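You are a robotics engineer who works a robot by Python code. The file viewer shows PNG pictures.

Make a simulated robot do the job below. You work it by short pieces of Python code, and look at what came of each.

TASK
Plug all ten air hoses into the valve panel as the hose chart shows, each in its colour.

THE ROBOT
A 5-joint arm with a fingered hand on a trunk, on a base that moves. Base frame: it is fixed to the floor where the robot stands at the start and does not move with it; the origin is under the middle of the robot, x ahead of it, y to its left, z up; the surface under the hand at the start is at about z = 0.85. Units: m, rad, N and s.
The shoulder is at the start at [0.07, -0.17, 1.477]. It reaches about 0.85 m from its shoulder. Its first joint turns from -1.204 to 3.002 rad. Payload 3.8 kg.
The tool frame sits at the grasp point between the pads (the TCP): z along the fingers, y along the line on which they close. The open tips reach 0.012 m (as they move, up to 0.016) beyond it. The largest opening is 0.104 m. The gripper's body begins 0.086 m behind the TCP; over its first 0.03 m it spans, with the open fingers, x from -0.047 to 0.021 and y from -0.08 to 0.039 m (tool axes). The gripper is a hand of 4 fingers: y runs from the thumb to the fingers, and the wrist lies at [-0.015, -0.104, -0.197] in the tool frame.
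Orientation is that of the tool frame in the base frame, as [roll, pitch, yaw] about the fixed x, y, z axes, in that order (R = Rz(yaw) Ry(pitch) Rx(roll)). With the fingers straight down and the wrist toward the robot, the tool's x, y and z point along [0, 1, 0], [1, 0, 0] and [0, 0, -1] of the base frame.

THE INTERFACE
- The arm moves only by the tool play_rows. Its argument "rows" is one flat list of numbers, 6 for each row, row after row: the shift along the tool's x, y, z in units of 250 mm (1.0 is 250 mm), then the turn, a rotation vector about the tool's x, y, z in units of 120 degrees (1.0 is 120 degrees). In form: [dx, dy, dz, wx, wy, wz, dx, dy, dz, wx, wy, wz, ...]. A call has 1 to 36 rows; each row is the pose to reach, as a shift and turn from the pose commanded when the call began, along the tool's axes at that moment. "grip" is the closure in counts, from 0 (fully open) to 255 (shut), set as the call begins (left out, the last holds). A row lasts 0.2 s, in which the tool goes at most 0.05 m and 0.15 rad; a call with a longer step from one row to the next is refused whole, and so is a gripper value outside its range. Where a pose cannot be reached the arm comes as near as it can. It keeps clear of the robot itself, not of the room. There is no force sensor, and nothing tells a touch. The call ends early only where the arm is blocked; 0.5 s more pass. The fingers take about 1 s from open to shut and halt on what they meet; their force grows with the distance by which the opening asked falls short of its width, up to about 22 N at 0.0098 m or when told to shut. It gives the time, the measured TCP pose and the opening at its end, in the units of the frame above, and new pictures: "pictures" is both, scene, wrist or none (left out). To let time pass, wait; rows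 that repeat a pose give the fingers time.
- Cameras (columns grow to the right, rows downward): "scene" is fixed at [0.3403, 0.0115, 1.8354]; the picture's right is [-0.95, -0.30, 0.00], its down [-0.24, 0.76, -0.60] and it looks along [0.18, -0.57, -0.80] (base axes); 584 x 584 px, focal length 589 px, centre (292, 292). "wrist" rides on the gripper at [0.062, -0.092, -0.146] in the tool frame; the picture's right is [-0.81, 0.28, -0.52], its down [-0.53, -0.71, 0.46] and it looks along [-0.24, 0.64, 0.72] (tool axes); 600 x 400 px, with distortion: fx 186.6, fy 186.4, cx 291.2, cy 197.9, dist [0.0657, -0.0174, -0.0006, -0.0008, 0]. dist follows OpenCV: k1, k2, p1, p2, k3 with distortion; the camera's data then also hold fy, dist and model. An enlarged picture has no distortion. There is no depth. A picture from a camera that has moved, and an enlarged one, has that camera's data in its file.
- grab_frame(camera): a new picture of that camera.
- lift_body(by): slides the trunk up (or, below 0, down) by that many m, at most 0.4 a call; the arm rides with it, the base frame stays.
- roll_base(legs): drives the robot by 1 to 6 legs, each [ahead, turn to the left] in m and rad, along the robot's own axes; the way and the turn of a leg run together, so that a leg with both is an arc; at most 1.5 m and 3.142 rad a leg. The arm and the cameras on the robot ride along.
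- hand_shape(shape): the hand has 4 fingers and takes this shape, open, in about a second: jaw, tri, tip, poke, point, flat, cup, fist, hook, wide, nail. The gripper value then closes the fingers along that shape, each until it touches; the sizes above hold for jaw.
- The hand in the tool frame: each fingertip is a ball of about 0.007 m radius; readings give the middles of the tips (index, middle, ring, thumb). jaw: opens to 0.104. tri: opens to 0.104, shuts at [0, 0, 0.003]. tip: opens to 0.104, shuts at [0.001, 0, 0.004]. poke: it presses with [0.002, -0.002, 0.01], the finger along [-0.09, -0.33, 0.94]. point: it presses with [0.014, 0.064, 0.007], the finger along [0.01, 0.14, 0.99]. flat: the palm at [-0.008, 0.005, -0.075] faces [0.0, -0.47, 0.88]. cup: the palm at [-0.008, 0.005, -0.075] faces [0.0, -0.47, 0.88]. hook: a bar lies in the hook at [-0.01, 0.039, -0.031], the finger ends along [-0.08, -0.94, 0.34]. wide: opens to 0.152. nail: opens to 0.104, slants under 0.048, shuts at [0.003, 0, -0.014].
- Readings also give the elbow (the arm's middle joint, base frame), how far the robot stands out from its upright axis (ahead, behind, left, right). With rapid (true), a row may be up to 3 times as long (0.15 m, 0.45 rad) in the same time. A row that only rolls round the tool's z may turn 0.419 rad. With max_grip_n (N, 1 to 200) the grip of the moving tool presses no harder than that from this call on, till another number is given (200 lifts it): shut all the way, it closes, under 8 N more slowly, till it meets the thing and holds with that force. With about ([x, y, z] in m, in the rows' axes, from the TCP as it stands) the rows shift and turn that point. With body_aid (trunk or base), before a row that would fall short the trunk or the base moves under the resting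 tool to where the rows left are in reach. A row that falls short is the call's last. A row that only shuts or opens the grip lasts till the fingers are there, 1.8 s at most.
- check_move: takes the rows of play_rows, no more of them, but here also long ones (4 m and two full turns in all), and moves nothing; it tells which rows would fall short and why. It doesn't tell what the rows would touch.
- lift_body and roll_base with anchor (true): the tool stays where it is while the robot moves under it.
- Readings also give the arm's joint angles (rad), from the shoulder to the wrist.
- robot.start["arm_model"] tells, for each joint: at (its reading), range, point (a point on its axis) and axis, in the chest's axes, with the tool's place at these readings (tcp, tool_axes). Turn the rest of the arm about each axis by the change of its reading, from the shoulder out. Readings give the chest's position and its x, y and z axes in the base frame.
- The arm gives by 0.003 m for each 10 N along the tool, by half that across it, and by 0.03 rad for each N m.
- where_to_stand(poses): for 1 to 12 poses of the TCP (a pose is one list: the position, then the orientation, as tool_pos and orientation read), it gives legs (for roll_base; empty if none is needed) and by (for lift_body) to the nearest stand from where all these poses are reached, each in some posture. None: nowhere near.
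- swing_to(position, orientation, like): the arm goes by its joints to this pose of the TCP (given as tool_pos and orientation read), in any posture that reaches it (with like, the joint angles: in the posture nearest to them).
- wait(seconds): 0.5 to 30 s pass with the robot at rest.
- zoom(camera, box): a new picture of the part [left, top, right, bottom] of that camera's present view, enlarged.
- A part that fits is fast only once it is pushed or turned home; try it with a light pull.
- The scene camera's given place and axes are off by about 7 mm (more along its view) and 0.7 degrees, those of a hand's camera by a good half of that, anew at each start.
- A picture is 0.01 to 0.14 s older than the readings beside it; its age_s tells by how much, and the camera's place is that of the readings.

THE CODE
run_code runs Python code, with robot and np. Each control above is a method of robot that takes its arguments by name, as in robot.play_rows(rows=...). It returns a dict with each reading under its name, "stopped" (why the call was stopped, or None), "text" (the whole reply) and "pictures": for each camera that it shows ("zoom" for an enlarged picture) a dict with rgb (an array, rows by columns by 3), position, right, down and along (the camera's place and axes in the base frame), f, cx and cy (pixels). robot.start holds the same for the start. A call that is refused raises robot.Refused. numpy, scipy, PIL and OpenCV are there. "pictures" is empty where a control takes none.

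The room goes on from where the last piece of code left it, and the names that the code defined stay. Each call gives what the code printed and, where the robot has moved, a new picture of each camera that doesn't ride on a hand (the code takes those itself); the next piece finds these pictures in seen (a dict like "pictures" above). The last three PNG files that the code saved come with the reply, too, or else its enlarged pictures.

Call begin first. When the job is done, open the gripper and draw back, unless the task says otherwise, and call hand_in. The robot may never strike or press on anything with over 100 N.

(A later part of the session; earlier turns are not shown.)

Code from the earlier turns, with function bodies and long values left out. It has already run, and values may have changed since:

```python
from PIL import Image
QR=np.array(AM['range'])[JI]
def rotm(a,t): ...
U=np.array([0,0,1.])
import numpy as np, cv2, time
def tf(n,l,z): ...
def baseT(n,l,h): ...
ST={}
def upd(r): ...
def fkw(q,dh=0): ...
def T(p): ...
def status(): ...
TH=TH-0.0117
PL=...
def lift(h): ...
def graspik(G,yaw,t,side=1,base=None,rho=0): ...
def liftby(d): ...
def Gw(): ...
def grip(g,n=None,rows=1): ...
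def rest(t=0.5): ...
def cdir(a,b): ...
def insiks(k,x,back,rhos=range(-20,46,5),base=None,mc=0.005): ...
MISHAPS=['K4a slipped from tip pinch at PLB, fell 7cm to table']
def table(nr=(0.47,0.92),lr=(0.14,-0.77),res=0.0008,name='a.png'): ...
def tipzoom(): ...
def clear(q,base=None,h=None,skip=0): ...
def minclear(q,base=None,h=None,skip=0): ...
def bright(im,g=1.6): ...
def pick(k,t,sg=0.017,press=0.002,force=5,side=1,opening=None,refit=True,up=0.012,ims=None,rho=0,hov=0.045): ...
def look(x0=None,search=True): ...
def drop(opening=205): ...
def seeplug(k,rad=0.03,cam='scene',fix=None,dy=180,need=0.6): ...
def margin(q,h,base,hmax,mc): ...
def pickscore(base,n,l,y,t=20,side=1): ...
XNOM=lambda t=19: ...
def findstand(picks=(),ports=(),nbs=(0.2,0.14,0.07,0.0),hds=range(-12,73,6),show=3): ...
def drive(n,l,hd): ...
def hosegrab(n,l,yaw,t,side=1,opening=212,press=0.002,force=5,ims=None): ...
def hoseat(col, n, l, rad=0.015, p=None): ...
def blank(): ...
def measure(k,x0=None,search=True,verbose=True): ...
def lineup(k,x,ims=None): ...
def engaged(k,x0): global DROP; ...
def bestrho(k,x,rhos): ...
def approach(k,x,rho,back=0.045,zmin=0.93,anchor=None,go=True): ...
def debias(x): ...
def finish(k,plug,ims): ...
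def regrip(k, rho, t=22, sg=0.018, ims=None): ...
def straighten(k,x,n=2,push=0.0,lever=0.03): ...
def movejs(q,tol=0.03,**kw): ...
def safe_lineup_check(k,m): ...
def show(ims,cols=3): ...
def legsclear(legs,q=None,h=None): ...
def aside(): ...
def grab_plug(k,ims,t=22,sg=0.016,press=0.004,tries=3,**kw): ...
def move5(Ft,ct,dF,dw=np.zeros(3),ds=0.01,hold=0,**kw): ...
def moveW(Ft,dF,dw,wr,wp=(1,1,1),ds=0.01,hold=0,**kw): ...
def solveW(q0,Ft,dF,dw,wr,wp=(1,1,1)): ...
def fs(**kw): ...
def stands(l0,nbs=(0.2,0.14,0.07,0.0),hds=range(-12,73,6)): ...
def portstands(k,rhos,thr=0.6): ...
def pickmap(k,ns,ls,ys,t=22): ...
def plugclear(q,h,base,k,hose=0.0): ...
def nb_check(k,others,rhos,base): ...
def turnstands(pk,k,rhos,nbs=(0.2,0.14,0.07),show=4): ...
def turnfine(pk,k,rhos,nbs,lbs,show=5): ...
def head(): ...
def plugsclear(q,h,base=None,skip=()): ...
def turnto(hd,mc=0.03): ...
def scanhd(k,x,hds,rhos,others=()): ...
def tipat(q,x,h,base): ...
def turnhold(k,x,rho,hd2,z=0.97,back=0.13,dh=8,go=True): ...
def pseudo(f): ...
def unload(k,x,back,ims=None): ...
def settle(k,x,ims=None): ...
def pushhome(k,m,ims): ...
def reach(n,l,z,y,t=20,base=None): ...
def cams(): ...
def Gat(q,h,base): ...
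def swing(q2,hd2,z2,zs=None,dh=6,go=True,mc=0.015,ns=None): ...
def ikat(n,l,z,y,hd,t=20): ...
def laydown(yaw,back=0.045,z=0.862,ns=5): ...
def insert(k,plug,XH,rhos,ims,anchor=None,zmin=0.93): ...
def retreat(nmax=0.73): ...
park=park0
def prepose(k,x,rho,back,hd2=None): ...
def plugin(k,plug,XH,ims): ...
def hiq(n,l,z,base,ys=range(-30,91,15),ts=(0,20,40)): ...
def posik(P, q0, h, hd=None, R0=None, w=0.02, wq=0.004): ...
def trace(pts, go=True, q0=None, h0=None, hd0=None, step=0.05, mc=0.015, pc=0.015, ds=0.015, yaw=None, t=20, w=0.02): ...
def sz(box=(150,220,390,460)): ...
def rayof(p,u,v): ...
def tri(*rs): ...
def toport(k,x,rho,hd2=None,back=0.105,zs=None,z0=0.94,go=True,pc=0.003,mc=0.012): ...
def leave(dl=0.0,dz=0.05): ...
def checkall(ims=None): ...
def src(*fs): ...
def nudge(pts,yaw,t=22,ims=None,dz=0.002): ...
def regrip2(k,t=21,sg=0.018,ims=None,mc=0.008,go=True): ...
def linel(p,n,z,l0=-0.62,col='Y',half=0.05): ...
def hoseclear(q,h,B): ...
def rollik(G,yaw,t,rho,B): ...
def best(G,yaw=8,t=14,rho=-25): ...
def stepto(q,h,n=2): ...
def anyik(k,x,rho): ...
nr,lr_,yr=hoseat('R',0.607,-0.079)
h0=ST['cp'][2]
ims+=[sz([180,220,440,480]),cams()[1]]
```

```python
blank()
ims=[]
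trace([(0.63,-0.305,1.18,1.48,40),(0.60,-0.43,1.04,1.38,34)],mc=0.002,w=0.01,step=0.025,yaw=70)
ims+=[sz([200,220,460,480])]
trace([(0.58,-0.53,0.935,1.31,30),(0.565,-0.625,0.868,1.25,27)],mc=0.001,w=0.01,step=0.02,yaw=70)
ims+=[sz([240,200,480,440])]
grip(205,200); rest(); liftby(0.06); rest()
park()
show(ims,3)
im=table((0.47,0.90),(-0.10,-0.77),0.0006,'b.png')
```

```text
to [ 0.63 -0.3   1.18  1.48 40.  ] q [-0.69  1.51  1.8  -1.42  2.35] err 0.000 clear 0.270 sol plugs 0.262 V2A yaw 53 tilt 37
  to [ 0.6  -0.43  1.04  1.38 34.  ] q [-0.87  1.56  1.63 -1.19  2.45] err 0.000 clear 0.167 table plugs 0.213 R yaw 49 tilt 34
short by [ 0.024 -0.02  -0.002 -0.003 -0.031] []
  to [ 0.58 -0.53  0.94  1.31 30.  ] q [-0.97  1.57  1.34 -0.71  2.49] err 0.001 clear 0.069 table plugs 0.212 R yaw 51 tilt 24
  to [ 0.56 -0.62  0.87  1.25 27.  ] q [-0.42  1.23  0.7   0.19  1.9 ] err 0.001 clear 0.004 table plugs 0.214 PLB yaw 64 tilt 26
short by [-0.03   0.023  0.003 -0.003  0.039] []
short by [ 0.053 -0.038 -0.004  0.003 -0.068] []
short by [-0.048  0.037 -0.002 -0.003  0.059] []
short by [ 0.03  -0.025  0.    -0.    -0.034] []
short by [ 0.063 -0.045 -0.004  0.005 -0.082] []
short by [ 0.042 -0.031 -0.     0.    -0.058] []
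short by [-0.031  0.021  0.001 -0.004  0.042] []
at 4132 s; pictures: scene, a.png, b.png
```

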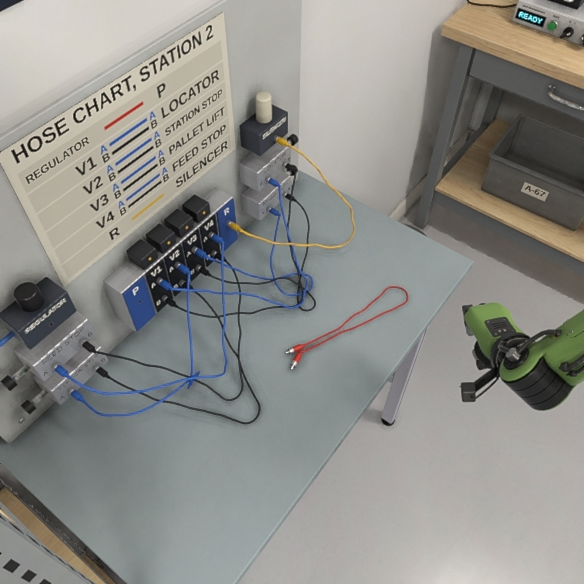

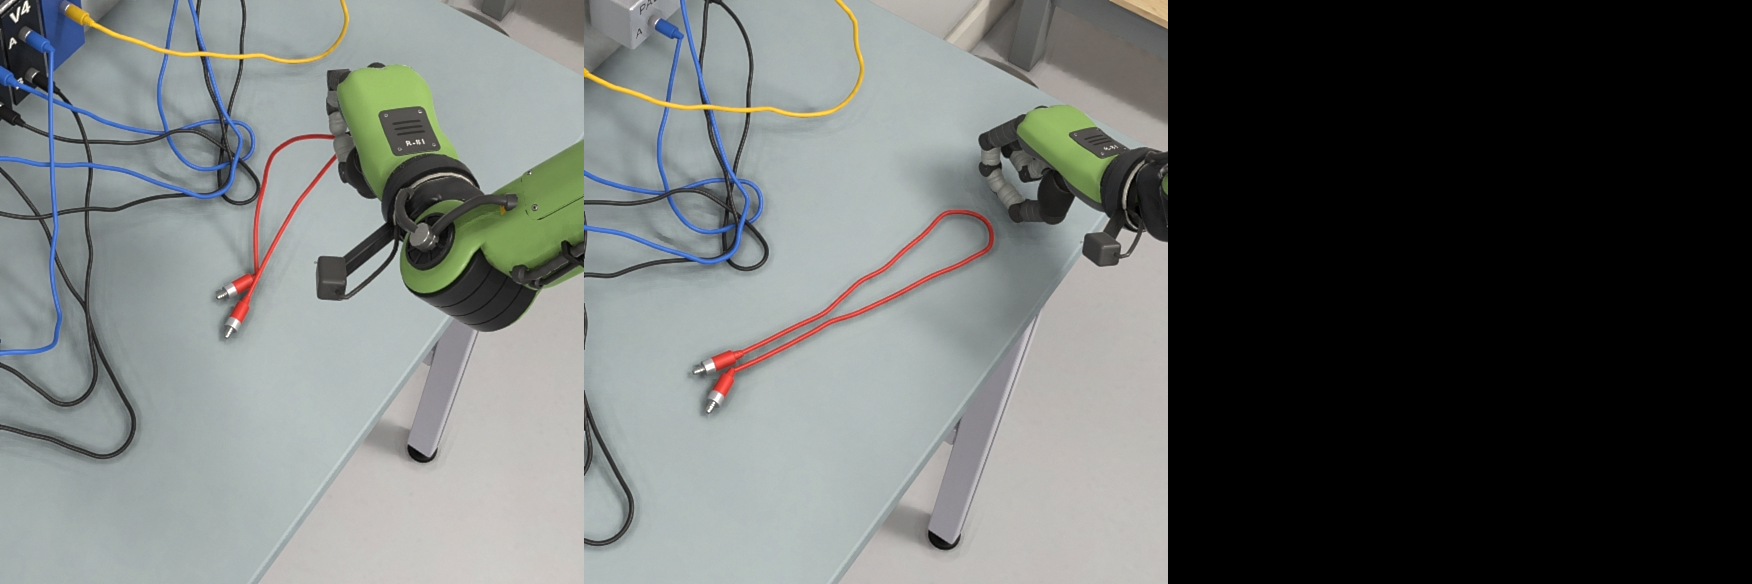

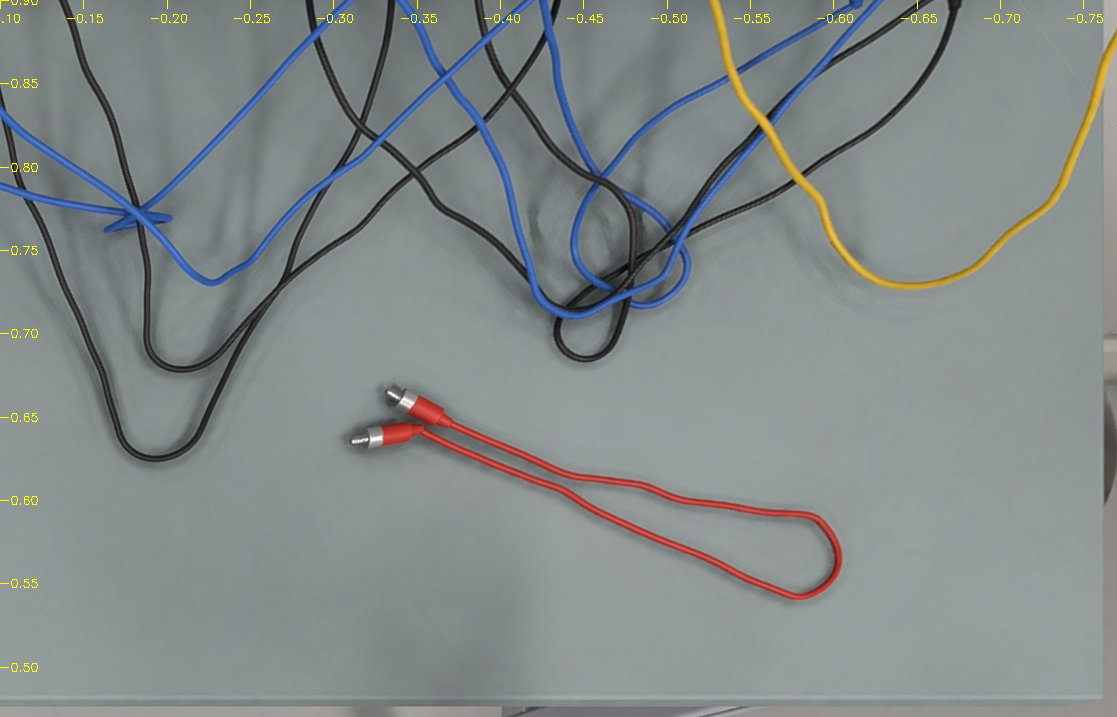

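```python
blank()
PL['R1a']=(0.638,-0.335,100); PL['R1b']=(0.652,-0.355,62)
seeplug('R1a',0.008,dy=25); seeplug('R1b',0.008,dy=25)
Image.fromarray(sz([270,325,330,385])).save('b.png')
for nb,lb in ((0.14,0.15),(0.14,0.08),(0.18,0.15)):
    print(nb,lb,[(hd,round(float(pickscore(baseT(nb,lb,np.radians(hd)),*PL['R1a'],22)),2),round(float(pickscore(baseT(nb,lb,np.radians(hd)),*PL['R1b'],35)),2)) for hd in range(8,40,4)])
```

```text
R1a scene (0.6384,-0.3344,100.0) det 2.06 rms 0.14 used 0.85
R1b scene (0.6523,-0.3534,62.2) det 2.02 rms 0.14 used 0.90
0.14 0.15 [(8, 0.78, -1.0), (12, -1.0, 1.0), (16, -1.0, 1.0), (20, 0.93, 1.0), (24, 0.93, 1.0), (28, 0.95, 0.81), (32, 0.76, 0.34), (36, 0.44, -1.0)]
0.14 0.08 [(8, 1.0, -1.0), (12, 0.94, 1.0), (16, -1.0, 1.0), (20, 0.93, 1.0), (24, 0.91, 1.0), (28, 0.94, 0.7), (32, 0.98, 0.34), (36, 1.0, 0.15)]
0.18 0.15 [(8, -1.0, 1.0), (12, -1.0, 1.0), (16, 0.87, 1.0), (20, 0.86, 1.0), (24, 0.88, 1.0), (28, 0.92, 0.58), (32, 0.8, 0.07), (36, 0.45, -1.0)]
at 4132 s; pictures: a.png, b.png
```

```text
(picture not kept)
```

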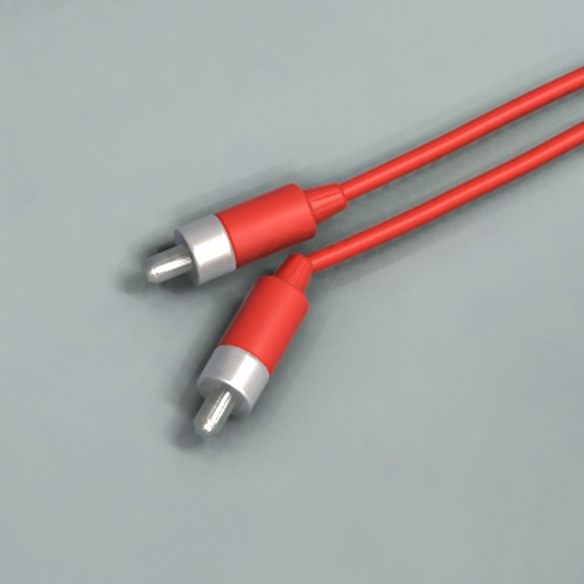

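```python
blank()
drive(0.14,0.13,24)
print(pickscore(ST['base'],*PL['R1a'],22),pickscore(ST['base'],0.56,-0.31,90,22))
ims=[]
ok=pick('R1a',22,sg=0.005,press=0.004,up=0.008,ims=ims,opening=208); print(ok,ST['w'])
ims.append(bright(tipzoom()['rgb'][:300,50:450],1.3))
show(ims)
```

```text
legs [[0.0, 0.2], [0.274, 0.0], [0.0, -0.251]] 0.0795884137315633
tcp(T) [ 0.5674 -0.3139  1.0064] q [-0.991  1.29   1.895 -1.25   2.192] h 1.475 base(T) [0.142  0.1305] hd 24.0 w 0.0201
0.9226166490731729 1.0
pick R1a [-0.88  1.35  1.    0.72  1.78] 1.288 ('table', 0.007) ('table', 0.052)
  refit [ 0.3 -0.5] -0.1 rms 0.09 used 0.75
  err [  4.1  -0.1 -20. ] [-0.1  0.1 -0.1] loc 6
  err [  0.5   0.7 -19.7] [ 0.5  0.1 -0.2] loc 6
  down [-1.5  2.2 -4. ] [[0.0029, 0.0174, -0.0139], [0.0033, -0.0176, -0.0147]]
  width 0.0078 0.0076
True 0.0076
at 4149 s; pictures: scene, a.png
```

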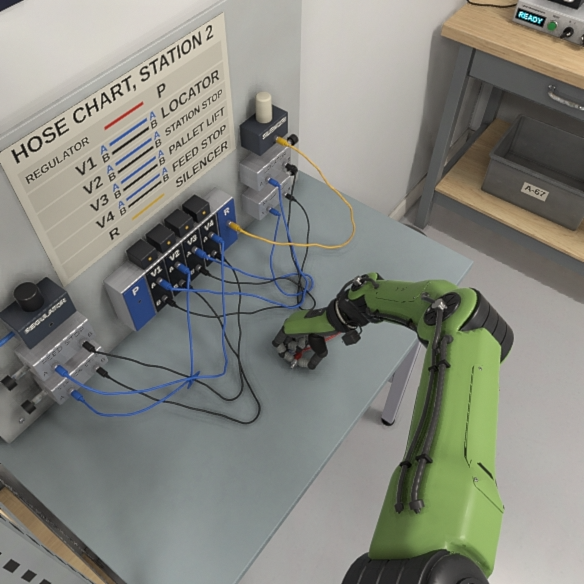

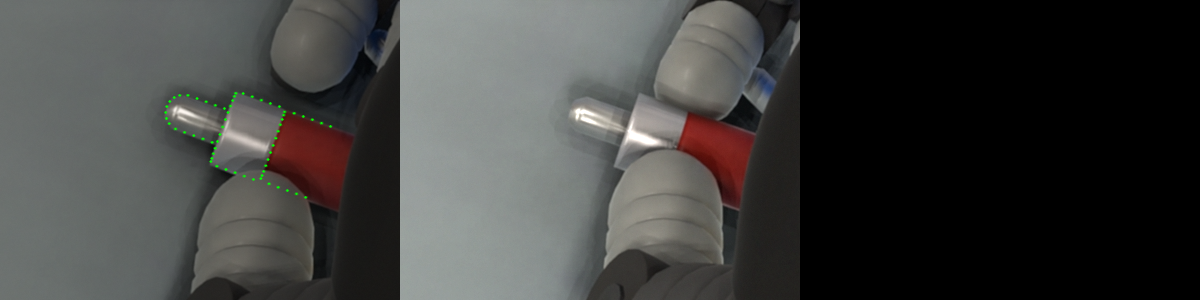

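```python
blank()
ims=[]
def shiftplug(n,l,yaw0,yaw,t=22,ns=4):
    g=T(Gw()); h0=ST['cp'][2]
    q2,h2=graspik(tf(n,l,0.868),np.radians(yaw),np.radians(t),1)
    trace([(g[0],g[1],0.872,h0+0.008,None)],mc=0.001,w=0.02); h0=ST['cp'][2]
    for s in np.linspace(0,1,ns+1)[1:]:
        a=np.array([g[0],g[1],0.872])*(1-s)+np.array([n,l,0.868])*s
        trace([(a[0],a[1],a[2],h0+(h2-h0)*s,None)],mc=0.001,w=0.03,yaw=yaw0+(yaw-yaw0)*s,t=t)
shiftplug(0.555,-0.305,100,88)
ims.append(bright(tipzoom()['rgb'][:300,50:450],1.3))
drop(200); rest(); liftby(0.04); park(); turnto(5)
show(ims)
im=table((0.47,0.90),(-0.10,-0.77),0.0006,'b.png')
```

```text
to [ 0.64 -0.32  0.87  1.3  24.08] q [-0.88  1.36  1.    0.71  1.79] err 0.000 clear 0.016 table plugs 0.135 V3B yaw 100 tilt 22
  to [ 0.62 -0.32  0.87  1.33 24.08] q [-0.87  1.29  1.04  0.65  1.75] err 0.000 clear 0.016 table plugs 0.129 V3B yaw 97 tilt 22
  to [ 0.6  -0.31  0.87  1.35 24.08] q [-0.87  1.22  1.07  0.58  1.72] err 0.000 clear 0.015 table plugs 0.154 V3B yaw 94 tilt 22
  to [ 0.58 -0.31  0.87  1.37 24.08] q [-0.86  1.14  1.1   0.52  1.69] err 0.000 clear 0.014 table plugs 0.172 V3B yaw 91 tilt 22
  to [ 0.56 -0.3   0.87  1.4  24.08] q [-0.84  1.06  1.1   0.47  1.64] err 0.000 clear 0.013 table plugs 0.195 V3B yaw 88 tilt 22
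tcp(T) [ 0.4052 -0.4273  1.0041] q [-1.     1.299  1.899 -1.25   2.199] h 1.470 base(T) [0.1401 0.1295] hd 5.7 w 0.0225
at 4172 s; pictures: scene, a.png, b.png
```

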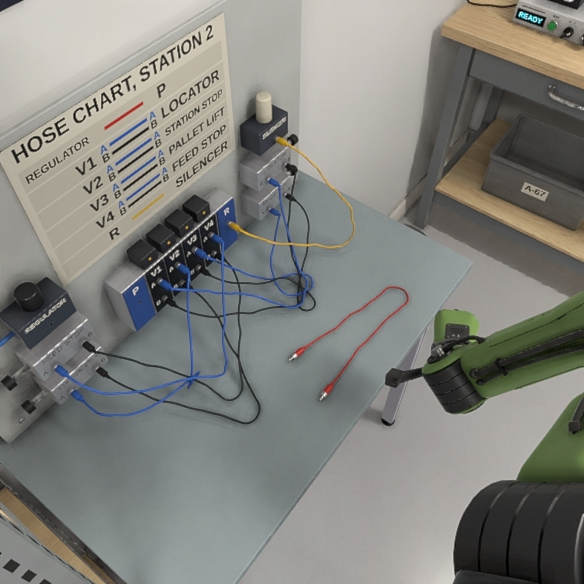

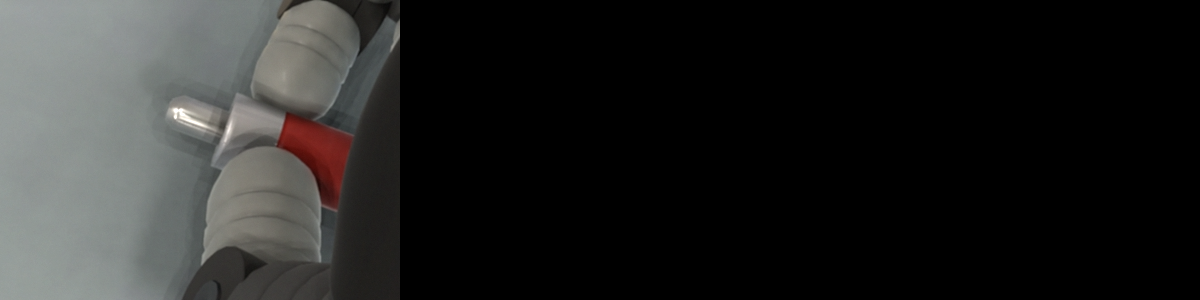

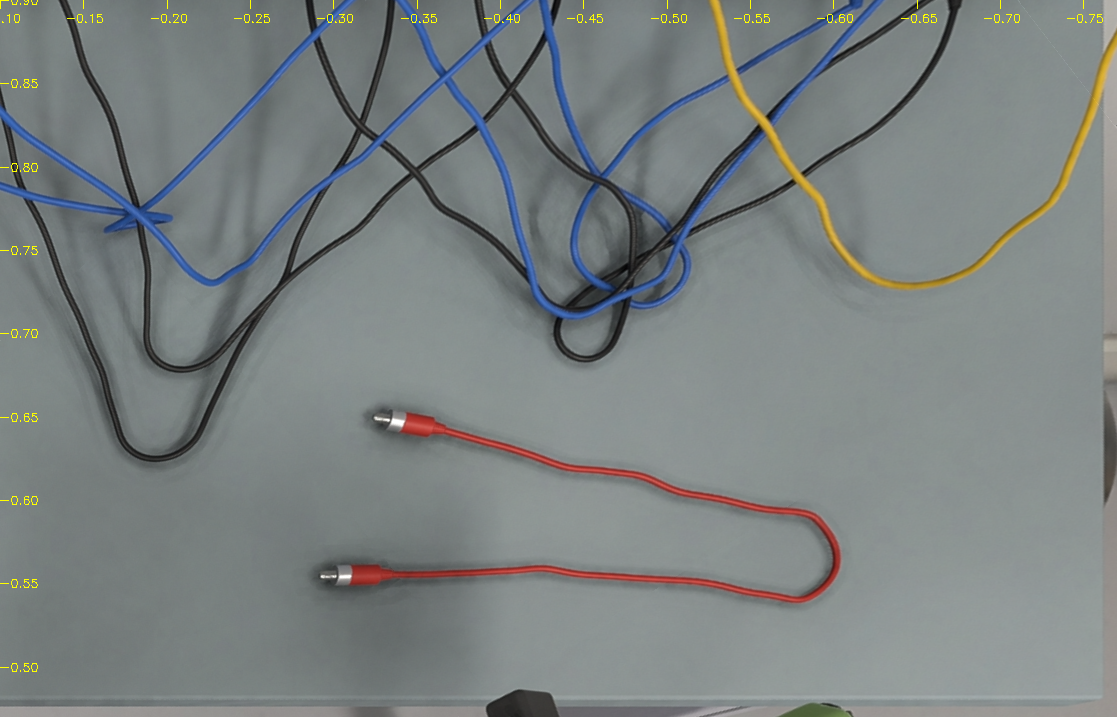

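```python
blank()
PL['R1a']=(0.555,-0.318,92); PL['R1b']=(0.646,-0.348,82)
seeplug('R1a',0.015); seeplug('R1b',0.015)
b=ST['base']; print([(hd,round(float(pickscore((b[0],b[1],TH+np.radians(hd)),*PL['R1b'],35)),2)) for hd in range(12,40,4)])
turnto(24)
ims=[]
try:
    XH=grab_plug('R1b',ims,t=35,opening=204)
    print(XH); status()
    scanhd('P',XH,range(42,58,3),[-24,-20],others=['V1A','V1B','FDB'])
finally: show(ims[-6:])
```

```text
R1a scene (0.5542,-0.3163,90.9) det 2.06 rms 0.13 used 0.88
R1b scene (0.6440,-0.3480,79.5) det 2.06 rms 0.13 used 0.85
[(12, 1.0), (16, 1.0), (20, 1.0), (24, 1.0), (28, 0.93), (32, 0.55), (36, 0.12)]
tcp(T) [ 0.5678 -0.3135  1.0027] q [-0.995  1.293  1.897 -1.251  2.192] h 1.469 base(T) [0.1382 0.1289] hd 24.2 w 0.0225
pick R1b [-0.73  1.22  0.86  0.75  2.05] 1.29 ('table', 0.0) ('table', 0.045)
  refit [ 0.1 -0.6] -0.2 rms 0.08 used 0.68
  err [  0.1  -2.7 -21.1] [-0.1  0.  -0.6] loc 7
  err [ -0.1  -0.1 -20.2] [-0.1  0.2  0. ] loc 7
  down [-1.5 -0.4 -3. ] [[0.0031, 0.0175, -0.0142], [0.0026, -0.0181, -0.015]]
  width 0.0063 0.0058
  F [16.5 -3.4 -2.1] pitch 37.7 side -1.4 grip at -16.2 off y -1.0 out -1.2 rms 0.12 used 0.75 sd [0.2 0.5 0.9 1.  0.7]
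  F [17.3 -3.  -1.8] pitch 33.0 side -3.5 grip at -17.0 off y 0.0 out -0.1 rms 0.06 used 0.72 sd [0.2 0.5 0.8 1.  0.7]
[ 0.0173 -0.003  -0.0018  0.5753 -0.0609]
tcp(T) [ 0.6452 -0.3436  0.8538] q [-0.724  1.211  0.853  0.752  2.046] h 1.298 base(T) [0.1395 0.1303] hd 24.2 w 0.0053
42 -24 [-0.16  1.15  1.45 -1.66  2.42] 1.286 m 0.81 ('reg', 0.021) [('V1A', 0.0042), ('V1B', 0.0481), ('FDB', 0.0269)]
42 -20 [-0.14  1.1   1.39 -1.58  2.44] 1.319 m 1.00 ('reg', 0.021) [('V1A', 0.002), ('V1B', 0.0469), ('FDB', 0.0319)]
45 -24 [-0.23  1.12  1.35 -1.58  2.51] 1.326 m 1.00 ('reg', 0.021) [('V1A', 0.0042), ('V1B', 0.048), ('FDB', 0.0269)]
45 -20 [-0.21  1.07  1.29 -1.5   2.52] 1.356 m 1.00 ('reg', 0.021) [('V1A', 0.002), ('V1B', 0.0469), ('FDB', 0.0319)]
48 -24 [-0.29  1.09  1.26 -1.51  2.58] 1.359 m 1.00 ('reg', 0.021) [('V1A', 0.0042), ('V1B', 0.048), ('FDB', 0.0269)]
48 -20 [-0.25  1.05  1.2  -1.43  2.59] 1.387 m 1.00 ('reg', 0.021) [('V1A', 0.002), ('V1B', 0.0469), ('FDB', 0.0319)]
51 -24 [-0.33  1.06  1.17 -1.44  2.64] 1.387 m 1.00 ('reg', 0.021) [('V1A', 0.0042), ('V1B', 0.048), ('FDB', 0.0269)]
51 -20 [-0.29  1.02  1.1  -1.35  2.65] 1.412 m 1.00 ('reg', 0.021) [('V1A', 0.002), ('V1B', 0.0468), ('FDB', 0.0319)]
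54 -24 [-0.35  1.03  1.07 -1.37  2.69] 1.41 m 1.00 ('reg', 0.021) [('V1A', 0.0042), ('V1B', 0.048), ('FDB', 0.0269)]
54 -20 [-0.31  0.99  0.99 -1.28  2.69] 1.435 m 0.75 ('reg', 0.021) [('V1A', 0.002), ('V1B', 0.0469), ('FDB', 0.0319)]
57 -24 [-0.37  1.    0.97 -1.3   2.73] 1.431 m 0.82 ('reg', 0.021) [('V1A', 0.0042), ('V1B', 0.048), ('FDB', 0.0269)]
57 -20 [-0.32  0.96  0.88 -1.21  2.73] 1.454 m 0.44 ('reg', 0.021) [('V1A', 0.002), ('V1B', 0.0469), ('FDB', 0.0319)]
at 4188 s; pictures: scene, a.png
```

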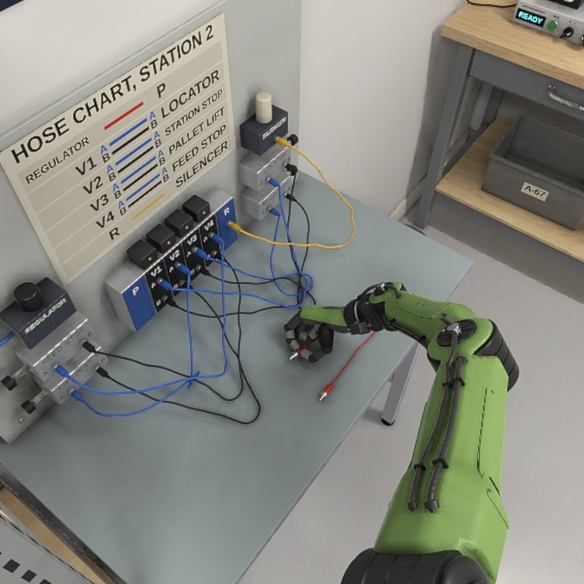

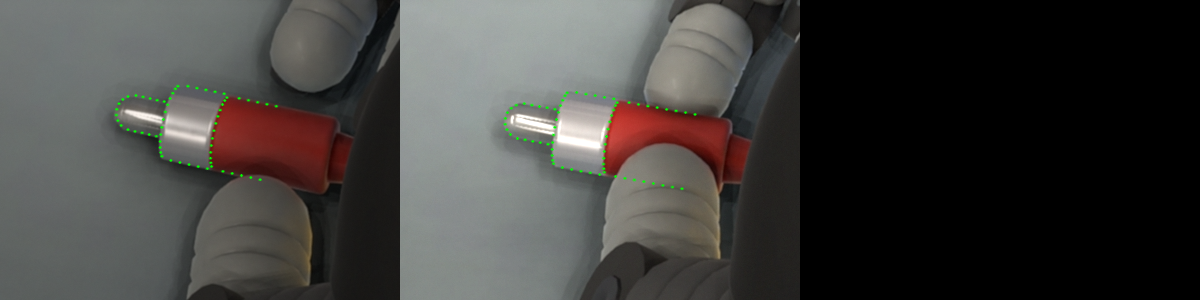

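```python
blank()
liftby(0.12)
b=ST['base']; B=(b[0],b[1],TH+np.radians(42))
sol=insiks('P',XH,0.16,rhos=[-15,-20],base=B,mc=0.005)
for s in sol: print(s[0],s[1].round(2),round(s[2],3),round(margin(s[1],s[2],B,1.48,0.003),2),Gat(s[1],s[2],B).round(3))
r_,q,h=max(sol,key=lambda s:margin(s[1],s[2],B,1.48,0.003))
swing(q,42,1.03,zs=1.03,go=False)
```

```text
-20 [-0.66  1.07  1.8  -1.74  2.9 ] 1.396 0.34 [ 0.709 -0.199  0.987]
  hd 26 h 1.483 clear 0.160 plugs 0.114 V4A G [ 0.66 -0.33  1.05] .. [ 0.67 -0.33  1.03]
  hd 28 h 1.483 clear 0.138 plugs 0.089 V3A G [ 0.69 -0.32  1.03] .. [ 0.7  -0.32  1.01]
  hd 30 h 1.483 clear 0.123 plugs 0.071 V3A G [ 0.71 -0.3   1.01] .. [ 0.72 -0.31  1.  ]
  hd 31 h 1.483 clear 0.109 plugs 0.058 V3A G [ 0.73 -0.29  1.  ] .. [ 0.74 -0.29  1.  ]
  hd 33 h 1.483 clear 0.100 plugs 0.046 V2A G [ 0.75 -0.27  1.  ] .. [ 0.74 -0.28  1.  ]
  hd 35 h 1.483 clear 0.098 plugs 0.041 V2A G [ 0.76 -0.26  1.  ] .. [ 0.75 -0.26  1.  ]
  hd 37 h 1.483 clear 0.100 plugs 0.047 V2A G [ 0.76 -0.24  1.  ] .. [ 0.75 -0.25  1.01]
  hd 38 h 1.483 clear 0.107 plugs 0.057 V1A G [ 0.76 -0.23  1.01] .. [ 0.74 -0.23  1.03]
  hd 40 h 1.464 clear 0.121 plugs 0.075 V1A G [ 0.75 -0.21  1.03] .. [ 0.73 -0.22  1.03]
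  hd 42 h 1.439 clear 0.139 plugs 0.094 V1A G [ 0.74 -0.2   1.03] .. [ 0.71 -0.2   1.03]
at 4190 s; pictures: scene, a.png
```

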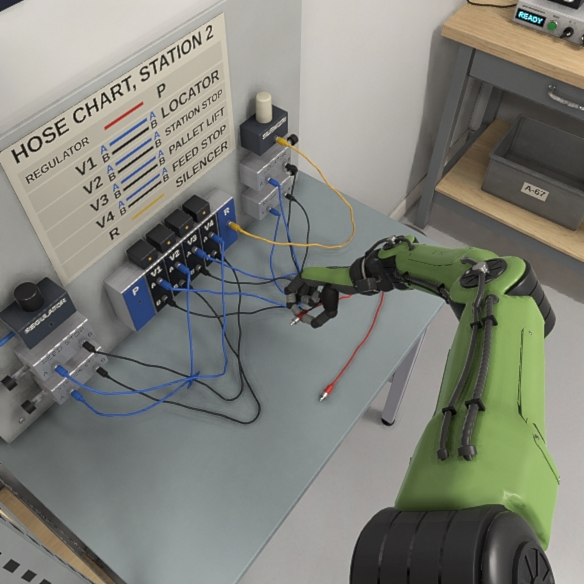

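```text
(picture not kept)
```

```python
blank()
q[4]=2.8
swing(q,42,1.03,zs=1.03)
ims=cams(); XH2,im=look(XH); ims.append(im); show(ims)
scanhd('P',XH2,range(42,52,3),[-24,-20],others=['V1A','V1B','FDB'])
```

```text
hd 26 h 1.483 clear 0.160 plugs 0.114 V4A G [ 0.66 -0.33  1.05] .. [ 0.67 -0.33  1.03]
  hd 28 h 1.483 clear 0.138 plugs 0.089 V3A G [ 0.69 -0.32  1.03] .. [ 0.7  -0.32  1.01]
  hd 30 h 1.483 clear 0.123 plugs 0.070 V3A G [ 0.71 -0.3   1.01] .. [ 0.72 -0.31  1.  ]
  hd 31 h 1.483 clear 0.109 plugs 0.058 V3A G [ 0.73 -0.29  1.  ] .. [ 0.73 -0.29  1.  ]
  hd 33 h 1.483 clear 0.100 plugs 0.046 V2A G [ 0.75 -0.27  1.  ] .. [ 0.74 -0.28  0.99]
  hd 35 h 1.483 clear 0.098 plugs 0.042 V2A G [ 0.76 -0.26  0.99] .. [ 0.75 -0.26  1.  ]
  hd 37 h 1.483 clear 0.100 plugs 0.047 V2A G [ 0.76 -0.24  1.  ] .. [ 0.74 -0.25  1.01]
  hd 38 h 1.483 clear 0.107 plugs 0.056 V1A G [ 0.76 -0.23  1.01] .. [ 0.74 -0.23  1.03]
  hd 40 h 1.467 clear 0.120 plugs 0.074 V1A G [ 0.75 -0.21  1.03] .. [ 0.72 -0.22  1.03]
  hd 42 h 1.442 clear 0.139 plugs 0.095 V1A G [ 0.73 -0.2   1.03] .. [ 0.71 -0.2   1.03]
tcp(T) [ 0.7086 -0.2015  1.0214] q [-0.66   1.061  1.796 -1.738  2.8  ] h 1.445 base(T) [0.139  0.1297] hd 41.9 w 0.0044
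  F [18.4 -1.  -2.5] pitch 22.4 side 1.2 grip at -17.5 off y 0.7 out 2.0 rms 0.11 used 0.81 sd [0.2 0.5 0.7 0.8 0.5]
at 4219 s; pictures: scene, a.png
```

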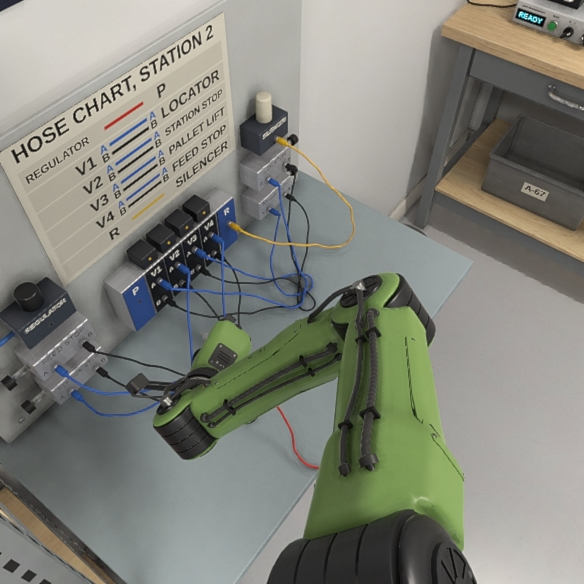

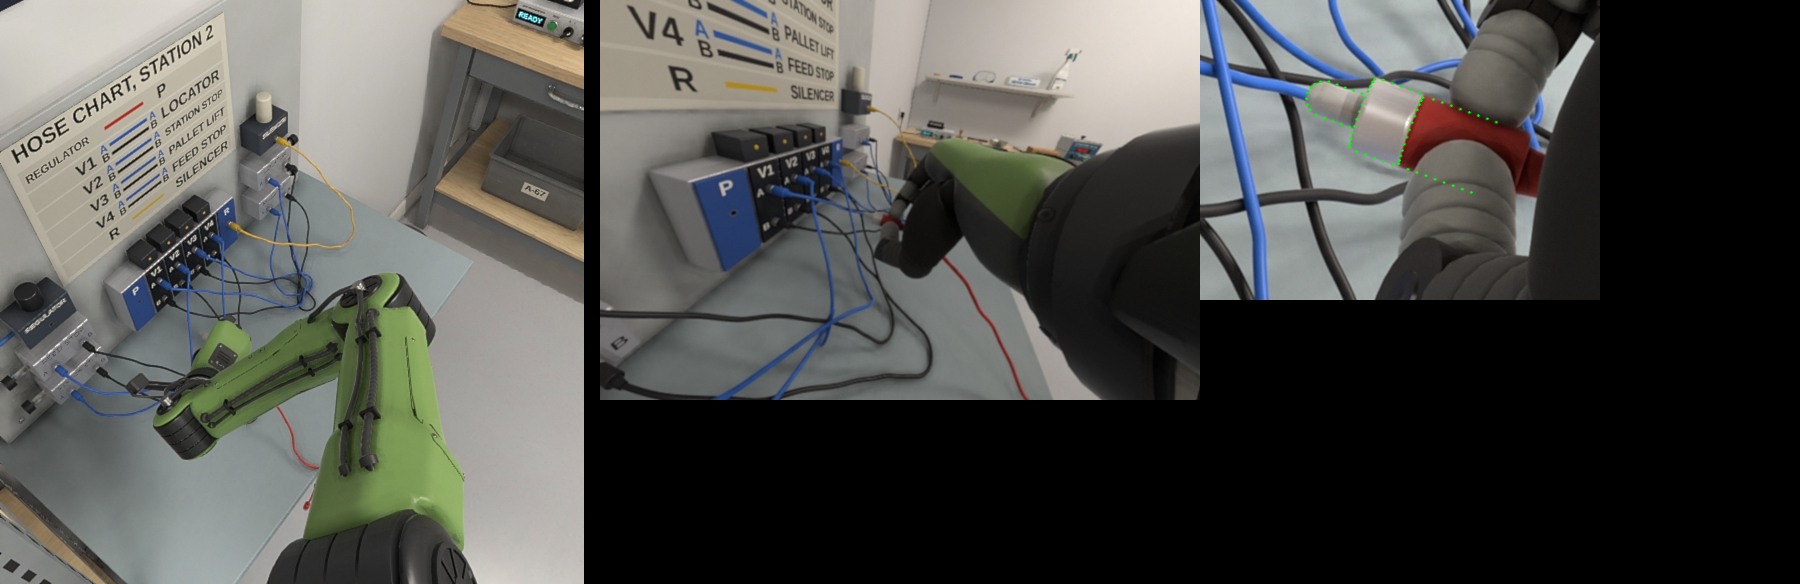

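```python
blank()
MISHAPS.append('free red plug slid over the front edge and hung from its hose while the other was carried') if isinstance(MISHAPS,list) else None
ims=[sz([240,400,380,540])]
pw=robot.zoom(camera='wrist',box=[300,200,600,400])['pictures']['zoom']; ims.append(pw['rgb'])
show(ims)
ps=robot.grab_frame(camera='scene')['pictures']['scene']
for uv in ((305,505),(316,467),(296,447),(280,408)):
    o,d=rayof(ps,*uv); print(uv,[T(o+d*(z-o[2])/d[2]).round(3) for z in (0.95,0.85,0.75,0.65)])
```

```text
(305, 505) [array([ 0.464, -0.095,  0.95 ]), array([ 0.481, -0.12 ,  0.85 ]), array([ 0.497, -0.145,  0.75 ]), array([ 0.514, -0.171,  0.65 ])]
(316, 467) [array([ 0.485, -0.151,  0.95 ]), array([ 0.504, -0.183,  0.85 ]), array([ 0.523, -0.214,  0.75 ]), array([ 0.542, -0.246,  0.65 ])]
(296, 447) [array([ 0.529, -0.158,  0.95 ]), array([ 0.553, -0.19 ,  0.85 ]), array([ 0.577, -0.222,  0.75 ]), array([ 0.601, -0.255,  0.65 ])]
(280, 408) [array([ 0.59 , -0.194,  0.95 ]), array([ 0.621, -0.231,  0.85 ]), array([ 0.652, -0.267,  0.75 ]), array([ 0.683, -0.304,  0.65 ])]
at 4219 s; pictures: a.png
```

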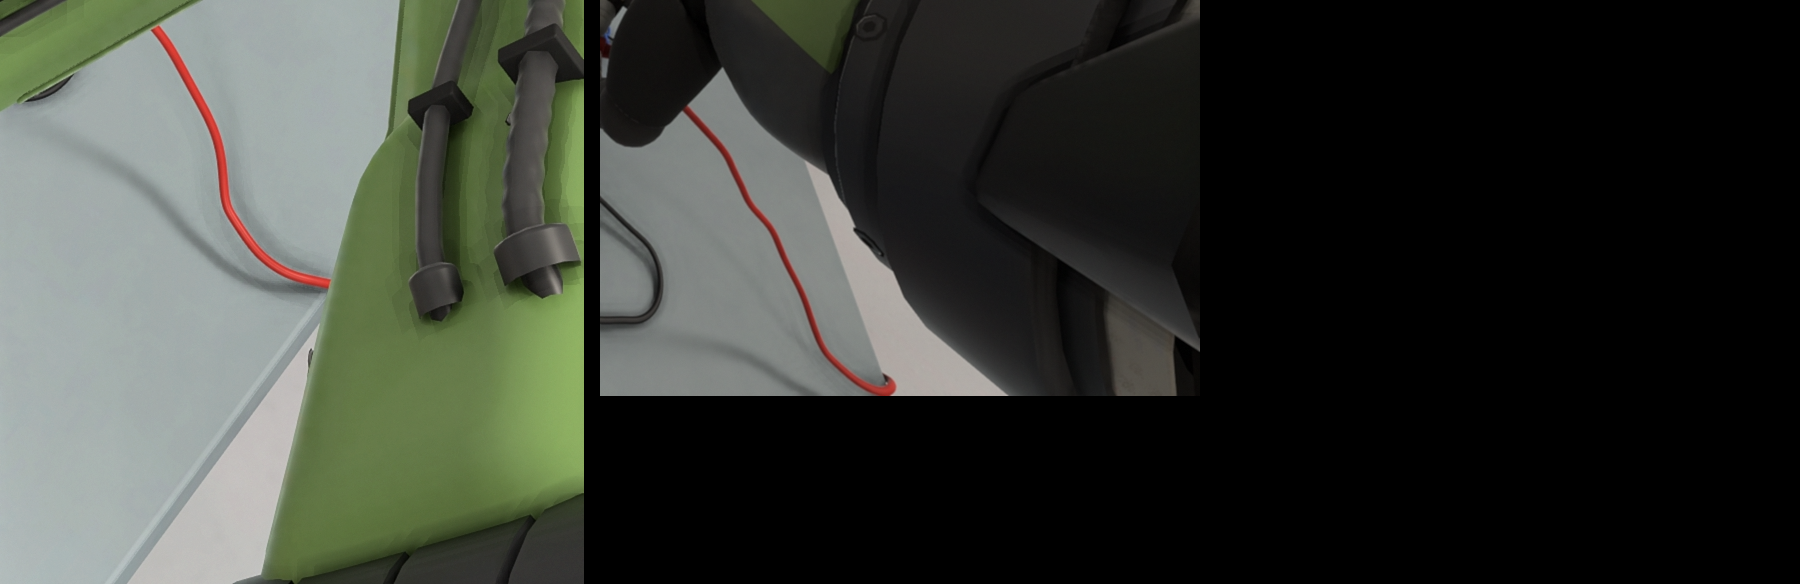

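```python
blank()
def planpts(pts,q0=None,h=1.48,hd=None,w=0.004,R0s=None):
    b=ST['base']; hd=head() if hd is None else hd; B=(b[0],b[1],TH+np.radians(hd)); q=ST['q'].copy() if q0 is None else q0; cur=Gat(q,h,B); Q=[]
    for j,tg in enumerate(pts):
        tg=np.array(tg); ns=int(np.linalg.norm(tg-cur)/0.03)+1; cm=(9,''); em=0
        for s in np.linspace(0,1,ns+1)[1:]:
            qn,e=posik(cur+(tg-cur)*s,q,h,hd,None if R0s is None else R0s[j],w); em=max(em,e); c=clear(qn,B,h); k=min(c,key=c.get); cm=min(cm,(c[k],k)); q=qn; Q.append(q)
        R=rotm(U,np.radians(hd-head()))@fkw(q,0)[1]
        print(tg,q.round(2),'err %.3f'%em,'%.3f %s'%cm,'plug dir',T(R@cdir(*XH2[3:])).round(2),'finger',T(R[:,2]).round(2)); cur=tg
    return Q
Q=planpts([(0.68,-0.23,1.15),(0.65,-0.28,1.3),(0.63,-0.32,1.42),(0.62,-0.33,1.50)])
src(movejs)
```

```text
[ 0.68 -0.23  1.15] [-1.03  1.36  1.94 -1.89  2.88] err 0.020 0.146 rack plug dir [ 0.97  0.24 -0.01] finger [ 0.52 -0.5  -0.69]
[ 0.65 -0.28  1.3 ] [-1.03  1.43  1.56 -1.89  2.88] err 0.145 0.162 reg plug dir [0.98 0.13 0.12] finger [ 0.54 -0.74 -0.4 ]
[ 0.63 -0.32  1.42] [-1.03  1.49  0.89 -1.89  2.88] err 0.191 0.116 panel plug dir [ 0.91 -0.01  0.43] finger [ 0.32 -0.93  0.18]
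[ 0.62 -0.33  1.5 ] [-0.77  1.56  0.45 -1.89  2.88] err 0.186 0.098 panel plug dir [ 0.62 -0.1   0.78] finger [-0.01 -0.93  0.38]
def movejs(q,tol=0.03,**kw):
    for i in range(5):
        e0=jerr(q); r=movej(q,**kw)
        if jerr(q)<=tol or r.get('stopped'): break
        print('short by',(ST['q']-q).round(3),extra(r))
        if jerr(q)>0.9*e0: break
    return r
at 4219 s; pictures: a.png
```

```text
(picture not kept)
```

```python
blank()
print(QR.round(2))
b=ST['base']; rng=np.random.default_rng(0); q0=ST['q'].copy()
for hd in (42,30,18):
  for P_ in ((0.62,-0.33,1.5),(0.66,-0.2,1.5)):
    B=(b[0],b[1],TH+np.radians(hd)); sols=[]
    for i in range(25):
        qs=rng.uniform(QR[:,0]+0.15,QR[:,1]-0.15); qs[2]=max(qs[2],0.5)
        qn,e=posik(P_,qs,1.48,hd,None,0.0,0.001)
        if e>0.003: continue
        # pull toward the present posture along the solution set
        for j in range(12): qn,e=posik(P_,qn+0.25*(q0-qn),1.48,hd,None,0.0,0.001)
        if e<0.003 and all(np.abs(qn-s).max()>0.15 for s in sols): sols.append(qn)
    for qn in sorted(sols,key=lambda s:np.linalg.norm(s-q0))[:3]:
        R=rotm(U,np.radians(hd-head()))@fkw(qn,0)[1]
        print(hd,P_,qn.round(2),minclear(qn,B,1.48),'plug',T(R@cdir(*XH2[3:])).round(2),'finger',T(R[:,2]).round(2))
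```

```text
[[-1.15  2.97]
 [-0.4   2.57]
 [ 0.03  2.51]
 [-2.01  2.01]
 [-3.    3.  ]]
18 (0.66, -0.2, 1.5) [0.04 1.57 1.03 1.64 2.76] ('panel', 0.213) plug [-0.51  0.39  0.76] finger [-0.42  0.88 -0.23]
18 (0.66, -0.2, 1.5) [ 0.06  1.48  1.04  1.89 -1.48] ('panel', 0.188) plug [0.9  0.4  0.19] finger [-0.05  0.74  0.67]
at 4219 s; pictures: a.png
```

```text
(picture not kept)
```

```python
blank()
B=(b[0],b[1],TH+np.radians(head())); rows=[]
for i in range(6000):
    q=np.array([rng.uniform(-1.0,2.0),rng.uniform(0.2,2.4),rng.uniform(0.5,2.3),rng.uniform(-1.85,-0.3),rng.uniform(1.2,2.85)])
    g=Gat(q,1.48,B)
    if 1.46<g[2]<1.54:
        R=fkw(q,0)[1]; rows.append(np.r_[g,q,T(R@cdir(*XH2[3:]))])
rows=np.array(rows); bt=T(np.array([b[0],b[1],0])); print(len(rows),bt)
rel=rows[:,:2]-bt[:2]; r=np.linalg.norm(rel,axis=1); az=np.degrees(np.arctan2(rel[:,1],rel[:,0]))-head()
for i in np.argsort(np.linalg.norm(rows[:,3:8]-q0,axis=1))[:25]: print('r %.2f az %.0f z %.2f'%(r[i],az[i],rows[i,2]),rows[i,3:8].round(2),rows[i,8:].round(2))
```

```text
413 [0.139  0.1297 0.    ]
r 0.79 az -53 z 1.48 [-0.24  1.77  1.9  -1.64  2.59] [0.64 0.58 0.5 ]
r 0.82 az -58 z 1.53 [-0.26  1.83  1.69 -1.74  2.52] [0.75 0.44 0.5 ]
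r 0.78 az -50 z 1.50 [ 0.06  1.54  1.97 -1.48  2.83] [0.44 0.29 0.85]
r 0.90 az -64 z 1.47 [-0.31  1.71  1.34 -1.42  2.6 ] [0.79 0.35 0.5 ]
r 0.75 az -50 z 1.51 [-0.2   1.85  2.08 -1.75  2.49] [0.6  0.68 0.43]
r 0.74 az -49 z 1.51 [-0.03  1.7   2.13 -1.67  2.49] [0.52 0.63 0.57]
r 0.85 az -63 z 1.52 [ 0.19  1.54  1.57 -1.7   2.63] [ 0.62 -0.01  0.79]
r 0.72 az -49 z 1.47 [ 0.29  1.22  2.15 -1.81  2.8 ] [ 0.53 -0.06  0.85]
r 0.81 az -56 z 1.47 [-0.4   1.88  1.77 -1.7   2.21] [0.82 0.57 0.05]
r 0.81 az -54 z 1.52 [-0.49  2.02  1.73 -1.74  2.41] [0.76 0.61 0.2 ]
r 0.75 az -46 z 1.48 [-0.14  1.77  2.06 -1.39  2.4 ] [0.42 0.83 0.36]
r 0.81 az -55 z 1.47 [-0.07  1.64  1.81 -1.54  2.16] [0.74 0.61 0.28]
r 0.84 az -52 z 1.53 [ 0.15  1.52  1.74 -1.22  2.72] [0.42 0.33 0.85]
r 0.92 az -62 z 1.53 [-0.35  1.82  1.27 -1.28  2.75] [0.68 0.45 0.59]
r 0.78 az -47 z 1.48 [ 0.36  1.18  1.97 -1.47  2.7 ] [0.47 0.04 0.88]
r 0.88 az -62 z 1.49 [-0.09  1.67  1.47 -1.47  2.22] [0.86 0.39 0.34]
r 0.72 az -42 z 1.49 [-0.34  2.02  2.18 -1.55  2.84] [0.33 0.81 0.49]
r 0.79 az -46 z 1.49 [ 0.28  1.28  1.91 -1.23  2.59] [0.39 0.31 0.87]
r 0.90 az -66 z 1.47 [ 0.26  1.44  1.31 -1.55  2.71] [ 0.58 -0.21  0.79]
r 0.73 az -43 z 1.53 [ 0.    1.73  2.12 -1.31  2.49] [0.28 0.79 0.55]
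r 0.78 az -46 z 1.50 [ 0.27  1.32  1.98 -1.34  2.42] [0.42 0.46 0.78]
r 0.89 az -57 z 1.52 [-0.41  1.91  1.45 -1.36  2.32] [0.78 0.61 0.15]
r 0.81 az -45 z 1.48 [-0.29  1.92  1.83 -1.12  2.56] [0.35 0.88 0.31]
r 0.69 az -37 z 1.48 [ 0.3   1.05  2.24 -1.31  2.69] [0.34 0.15 0.93]
r 0.76 az -43 z 1.49 [-0.27  1.97  2.01 -1.25  2.54] [0.3  0.91 0.28]
at 4219 s; pictures: a.png
```

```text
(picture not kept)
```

```python
blank()
qe=np.array([-0.1,1.76,2.1,-1.62,2.5]); Bh=lambda hd:(b[0],b[1],TH+np.radians(hd))
seq=[(0,42),(0,30),(0.25,30),(0.5,30),(0.5,15),(0.65,15),(0.8,15),(0.8,5),(0.9,5),(1,5)]
for s,hd in seq:
    q=q0+(qe-q0)*s; g=Gat(q,1.48,Bh(hd)); R=rotm(U,np.radians(hd-head()))@fkw(q,0)[1]
    print(s,hd,g.round(2),'edge dist %.2f'%np.hypot(g[0]-0.478,g[2]-0.85),minclear(q,Bh(hd),1.48),plugsclear(q,1.48,Bh(hd)),'plug',T(R@cdir(*XH2[3:])).round(2))
```

```text
0 42 [ 0.71 -0.2   1.07] edge dist 0.31 ('rack', 0.147) (np.float64(0.1403), 'V1A') plug [0.99 0.03 0.12]
0 30 [ 0.63 -0.31  1.07] edge dist 0.26 ('table', 0.201) (np.float64(0.1991), 'V1A') plug [ 0.98 -0.18  0.12]
0.25 30 [ 0.73 -0.26  1.16] edge dist 0.40 ('sol', 0.173) (np.float64(0.1726), 'V1A') plug [0.97 0.03 0.25]
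0.5 30 [ 0.8  -0.2   1.27] edge dist 0.53 ('panel', 0.125) (np.float64(0.2487), 'FDB') plug [0.9  0.23 0.38]
0.5 15 [ 0.7  -0.37  1.27] edge dist 0.47 ('panel', 0.231) (np.float64(0.2792), 'V3A') plug [ 0.93 -0.01  0.38]
0.65 15 [ 0.73 -0.34  1.34] edge dist 0.55 ('panel', 0.2) (np.float64(0.3305), 'V2A') plug [0.89 0.11 0.44]
0.8 15 [ 0.75 -0.32  1.41] edge dist 0.63 ('panel', 0.179) (np.float64(0.3927), 'V2A') plug [0.85 0.23 0.48]
0.8 5 [ 0.66 -0.42  1.41] edge dist 0.59 ('panel', 0.263) (np.float64(0.3827), 'SIL') plug [0.87 0.08 0.48]
0.9 5 [ 0.67 -0.4   1.46] edge dist 0.64 ('panel', 0.255) (np.float64(0.4238), 'SIL') plug [0.85 0.16 0.5 ]
1 5 [ 0.68 -0.38  1.51] edge dist 0.69 ('panel', 0.258) (np.float64(0.4664), 'SIL') plug [0.83 0.24 0.51]
at 4219 s; pictures: a.png
```

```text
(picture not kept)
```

```python
blank()
def rot(hd): upd(robot.roll_base(legs=[[0,float(np.radians(hd-head()))]]))
lift(1.48); rot(30); print(ST['w'])
movejs(q0+(qe-q0)*0.35,tol=0.06,ds=0.025,da=0.1); rot(15); print(ST['w'])
movejs(q0+(qe-q0)*0.65,tol=0.06,ds=0.02,da=0.1); rot(6); print(ST['w'])
movejs(qe,tol=0.06,ds=0.02,da=0.1); rest(); status()
ims=cams(); XH3,im=look(XH2); ims.append(im); show(ims)
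```

```text
0.0045
0.0044
0.0045
tcp(T) [ 0.6911 -0.38    1.4984] q [-0.091  1.749  2.107 -1.625  2.485] h 1.476 base(T) [0.138  0.1303] hd 5.8 w 0.0045
  F [20.7 -2.3 -4.7] pitch 14.3 side 0.1 grip at -18.7 off y -0.4 out 1.7 rms 0.12 used 0.88 sd [0.1 0.4 0.6 0.8 0.6]
at 4237 s; pictures: scene, a.png
```

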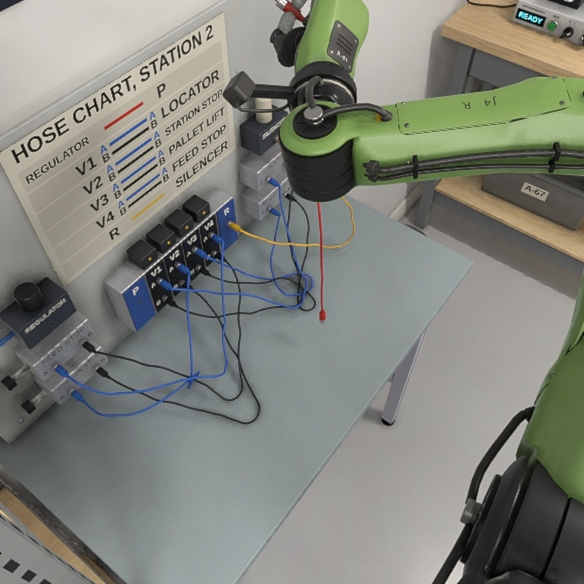

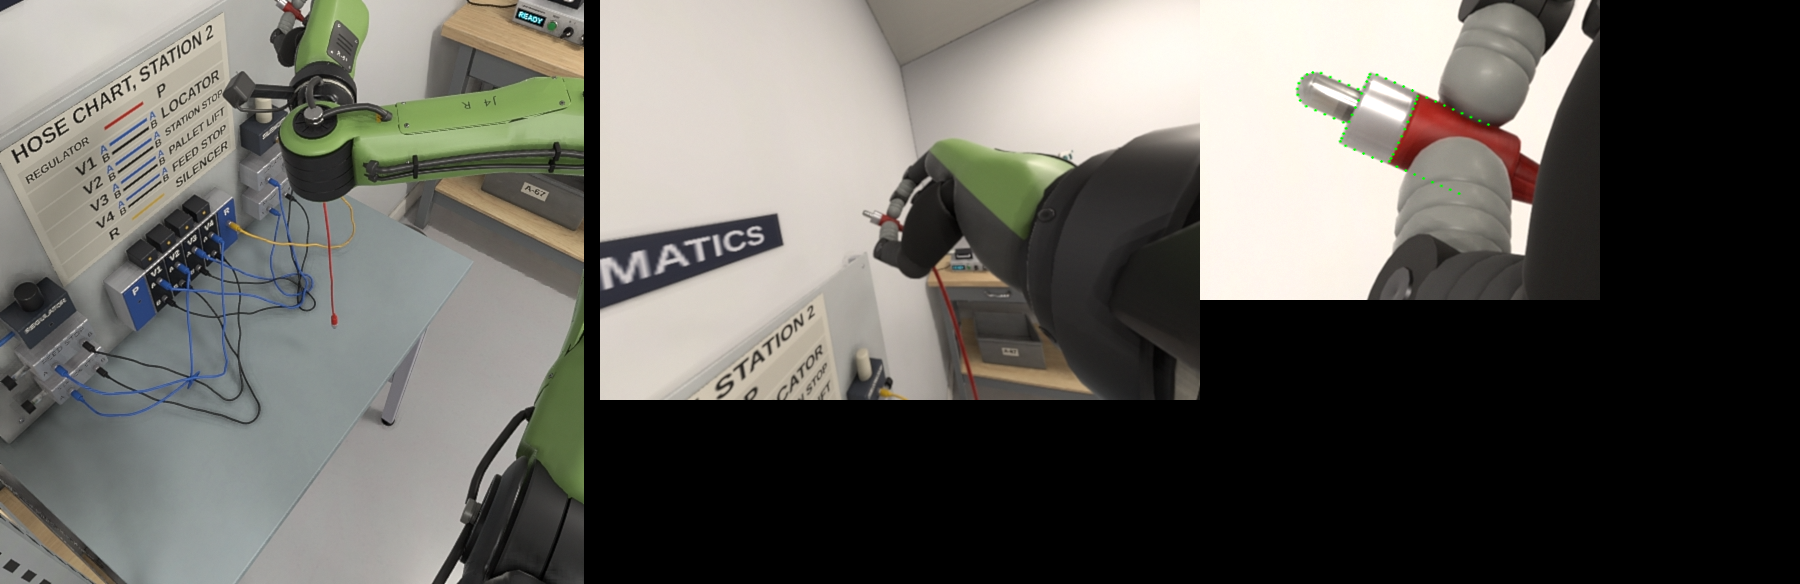

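```python
blank()
b=ST['base']
for y in (10,25,40): print(y,[(hd,round(float(pickscore((b[0],b[1],TH+np.radians(hd)),0.66,-0.08,y,35)),2)) for hd in range(24,52,3)])
P2=[(0.63,-0.60,1.48,1.48,5.8),(0.63,-0.45,1.33,1.48,8),(0.65,-0.26,1.13,1.48,24),(0.66,-0.11,0.94,1.44,36)]
q1=trace(P2,go=False,w=0.004,yaw=25,t=15)
```

```text
10 [(24, -1.0), (27, -0.19), (30, 0.14), (33, 0.4), (36, 0.59), (39, 0.21), (42, -1.0), (45, -1.0), (48, -1.0), (51, 0.05)]
25 [(24, 0.57), (27, 0.64), (30, 0.71), (33, 0.21), (36, -1.0), (39, -1.0), (42, -1.0), (45, -1.0), (48, -1.0), (51, -1.0)]
40 [(24, 0.77), (27, -1.0), (30, -1.0), (33, -1.0), (36, -1.0), (39, -1.0), (42, -1.0), (45, -1.0), (48, -1.0), (51, -1.0)]
  to [ 0.63 -0.6   1.48  1.48  5.8 ] q [ 0.47  1.37  1.41 -1.46  1.39] err 0.000 clear 0.253 panel plugs 0.402 SIL yaw 5 tilt 44
  to [ 0.63 -0.45  1.33  1.48  8.  ] q [ 0.28  1.17  1.75 -1.89  0.97] err 0.000 clear 0.232 panel plugs 0.320 SIL yaw 15 tilt 33
  to [ 0.65 -0.26  1.13  1.48 24.  ] q [-0.41  1.1   2.   -1.85  1.99] err 0.000 clear 0.208 rack plugs 0.214 V1A yaw 20 tilt 25
  to [ 0.66 -0.11  0.94  1.44 36.  ] q [-0.5   0.8   1.84 -1.44  2.22] err 0.000 clear 0.084 table plugs 0.155 V1A yaw 24 tilt 13
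at 4237 s; pictures: a.png
```

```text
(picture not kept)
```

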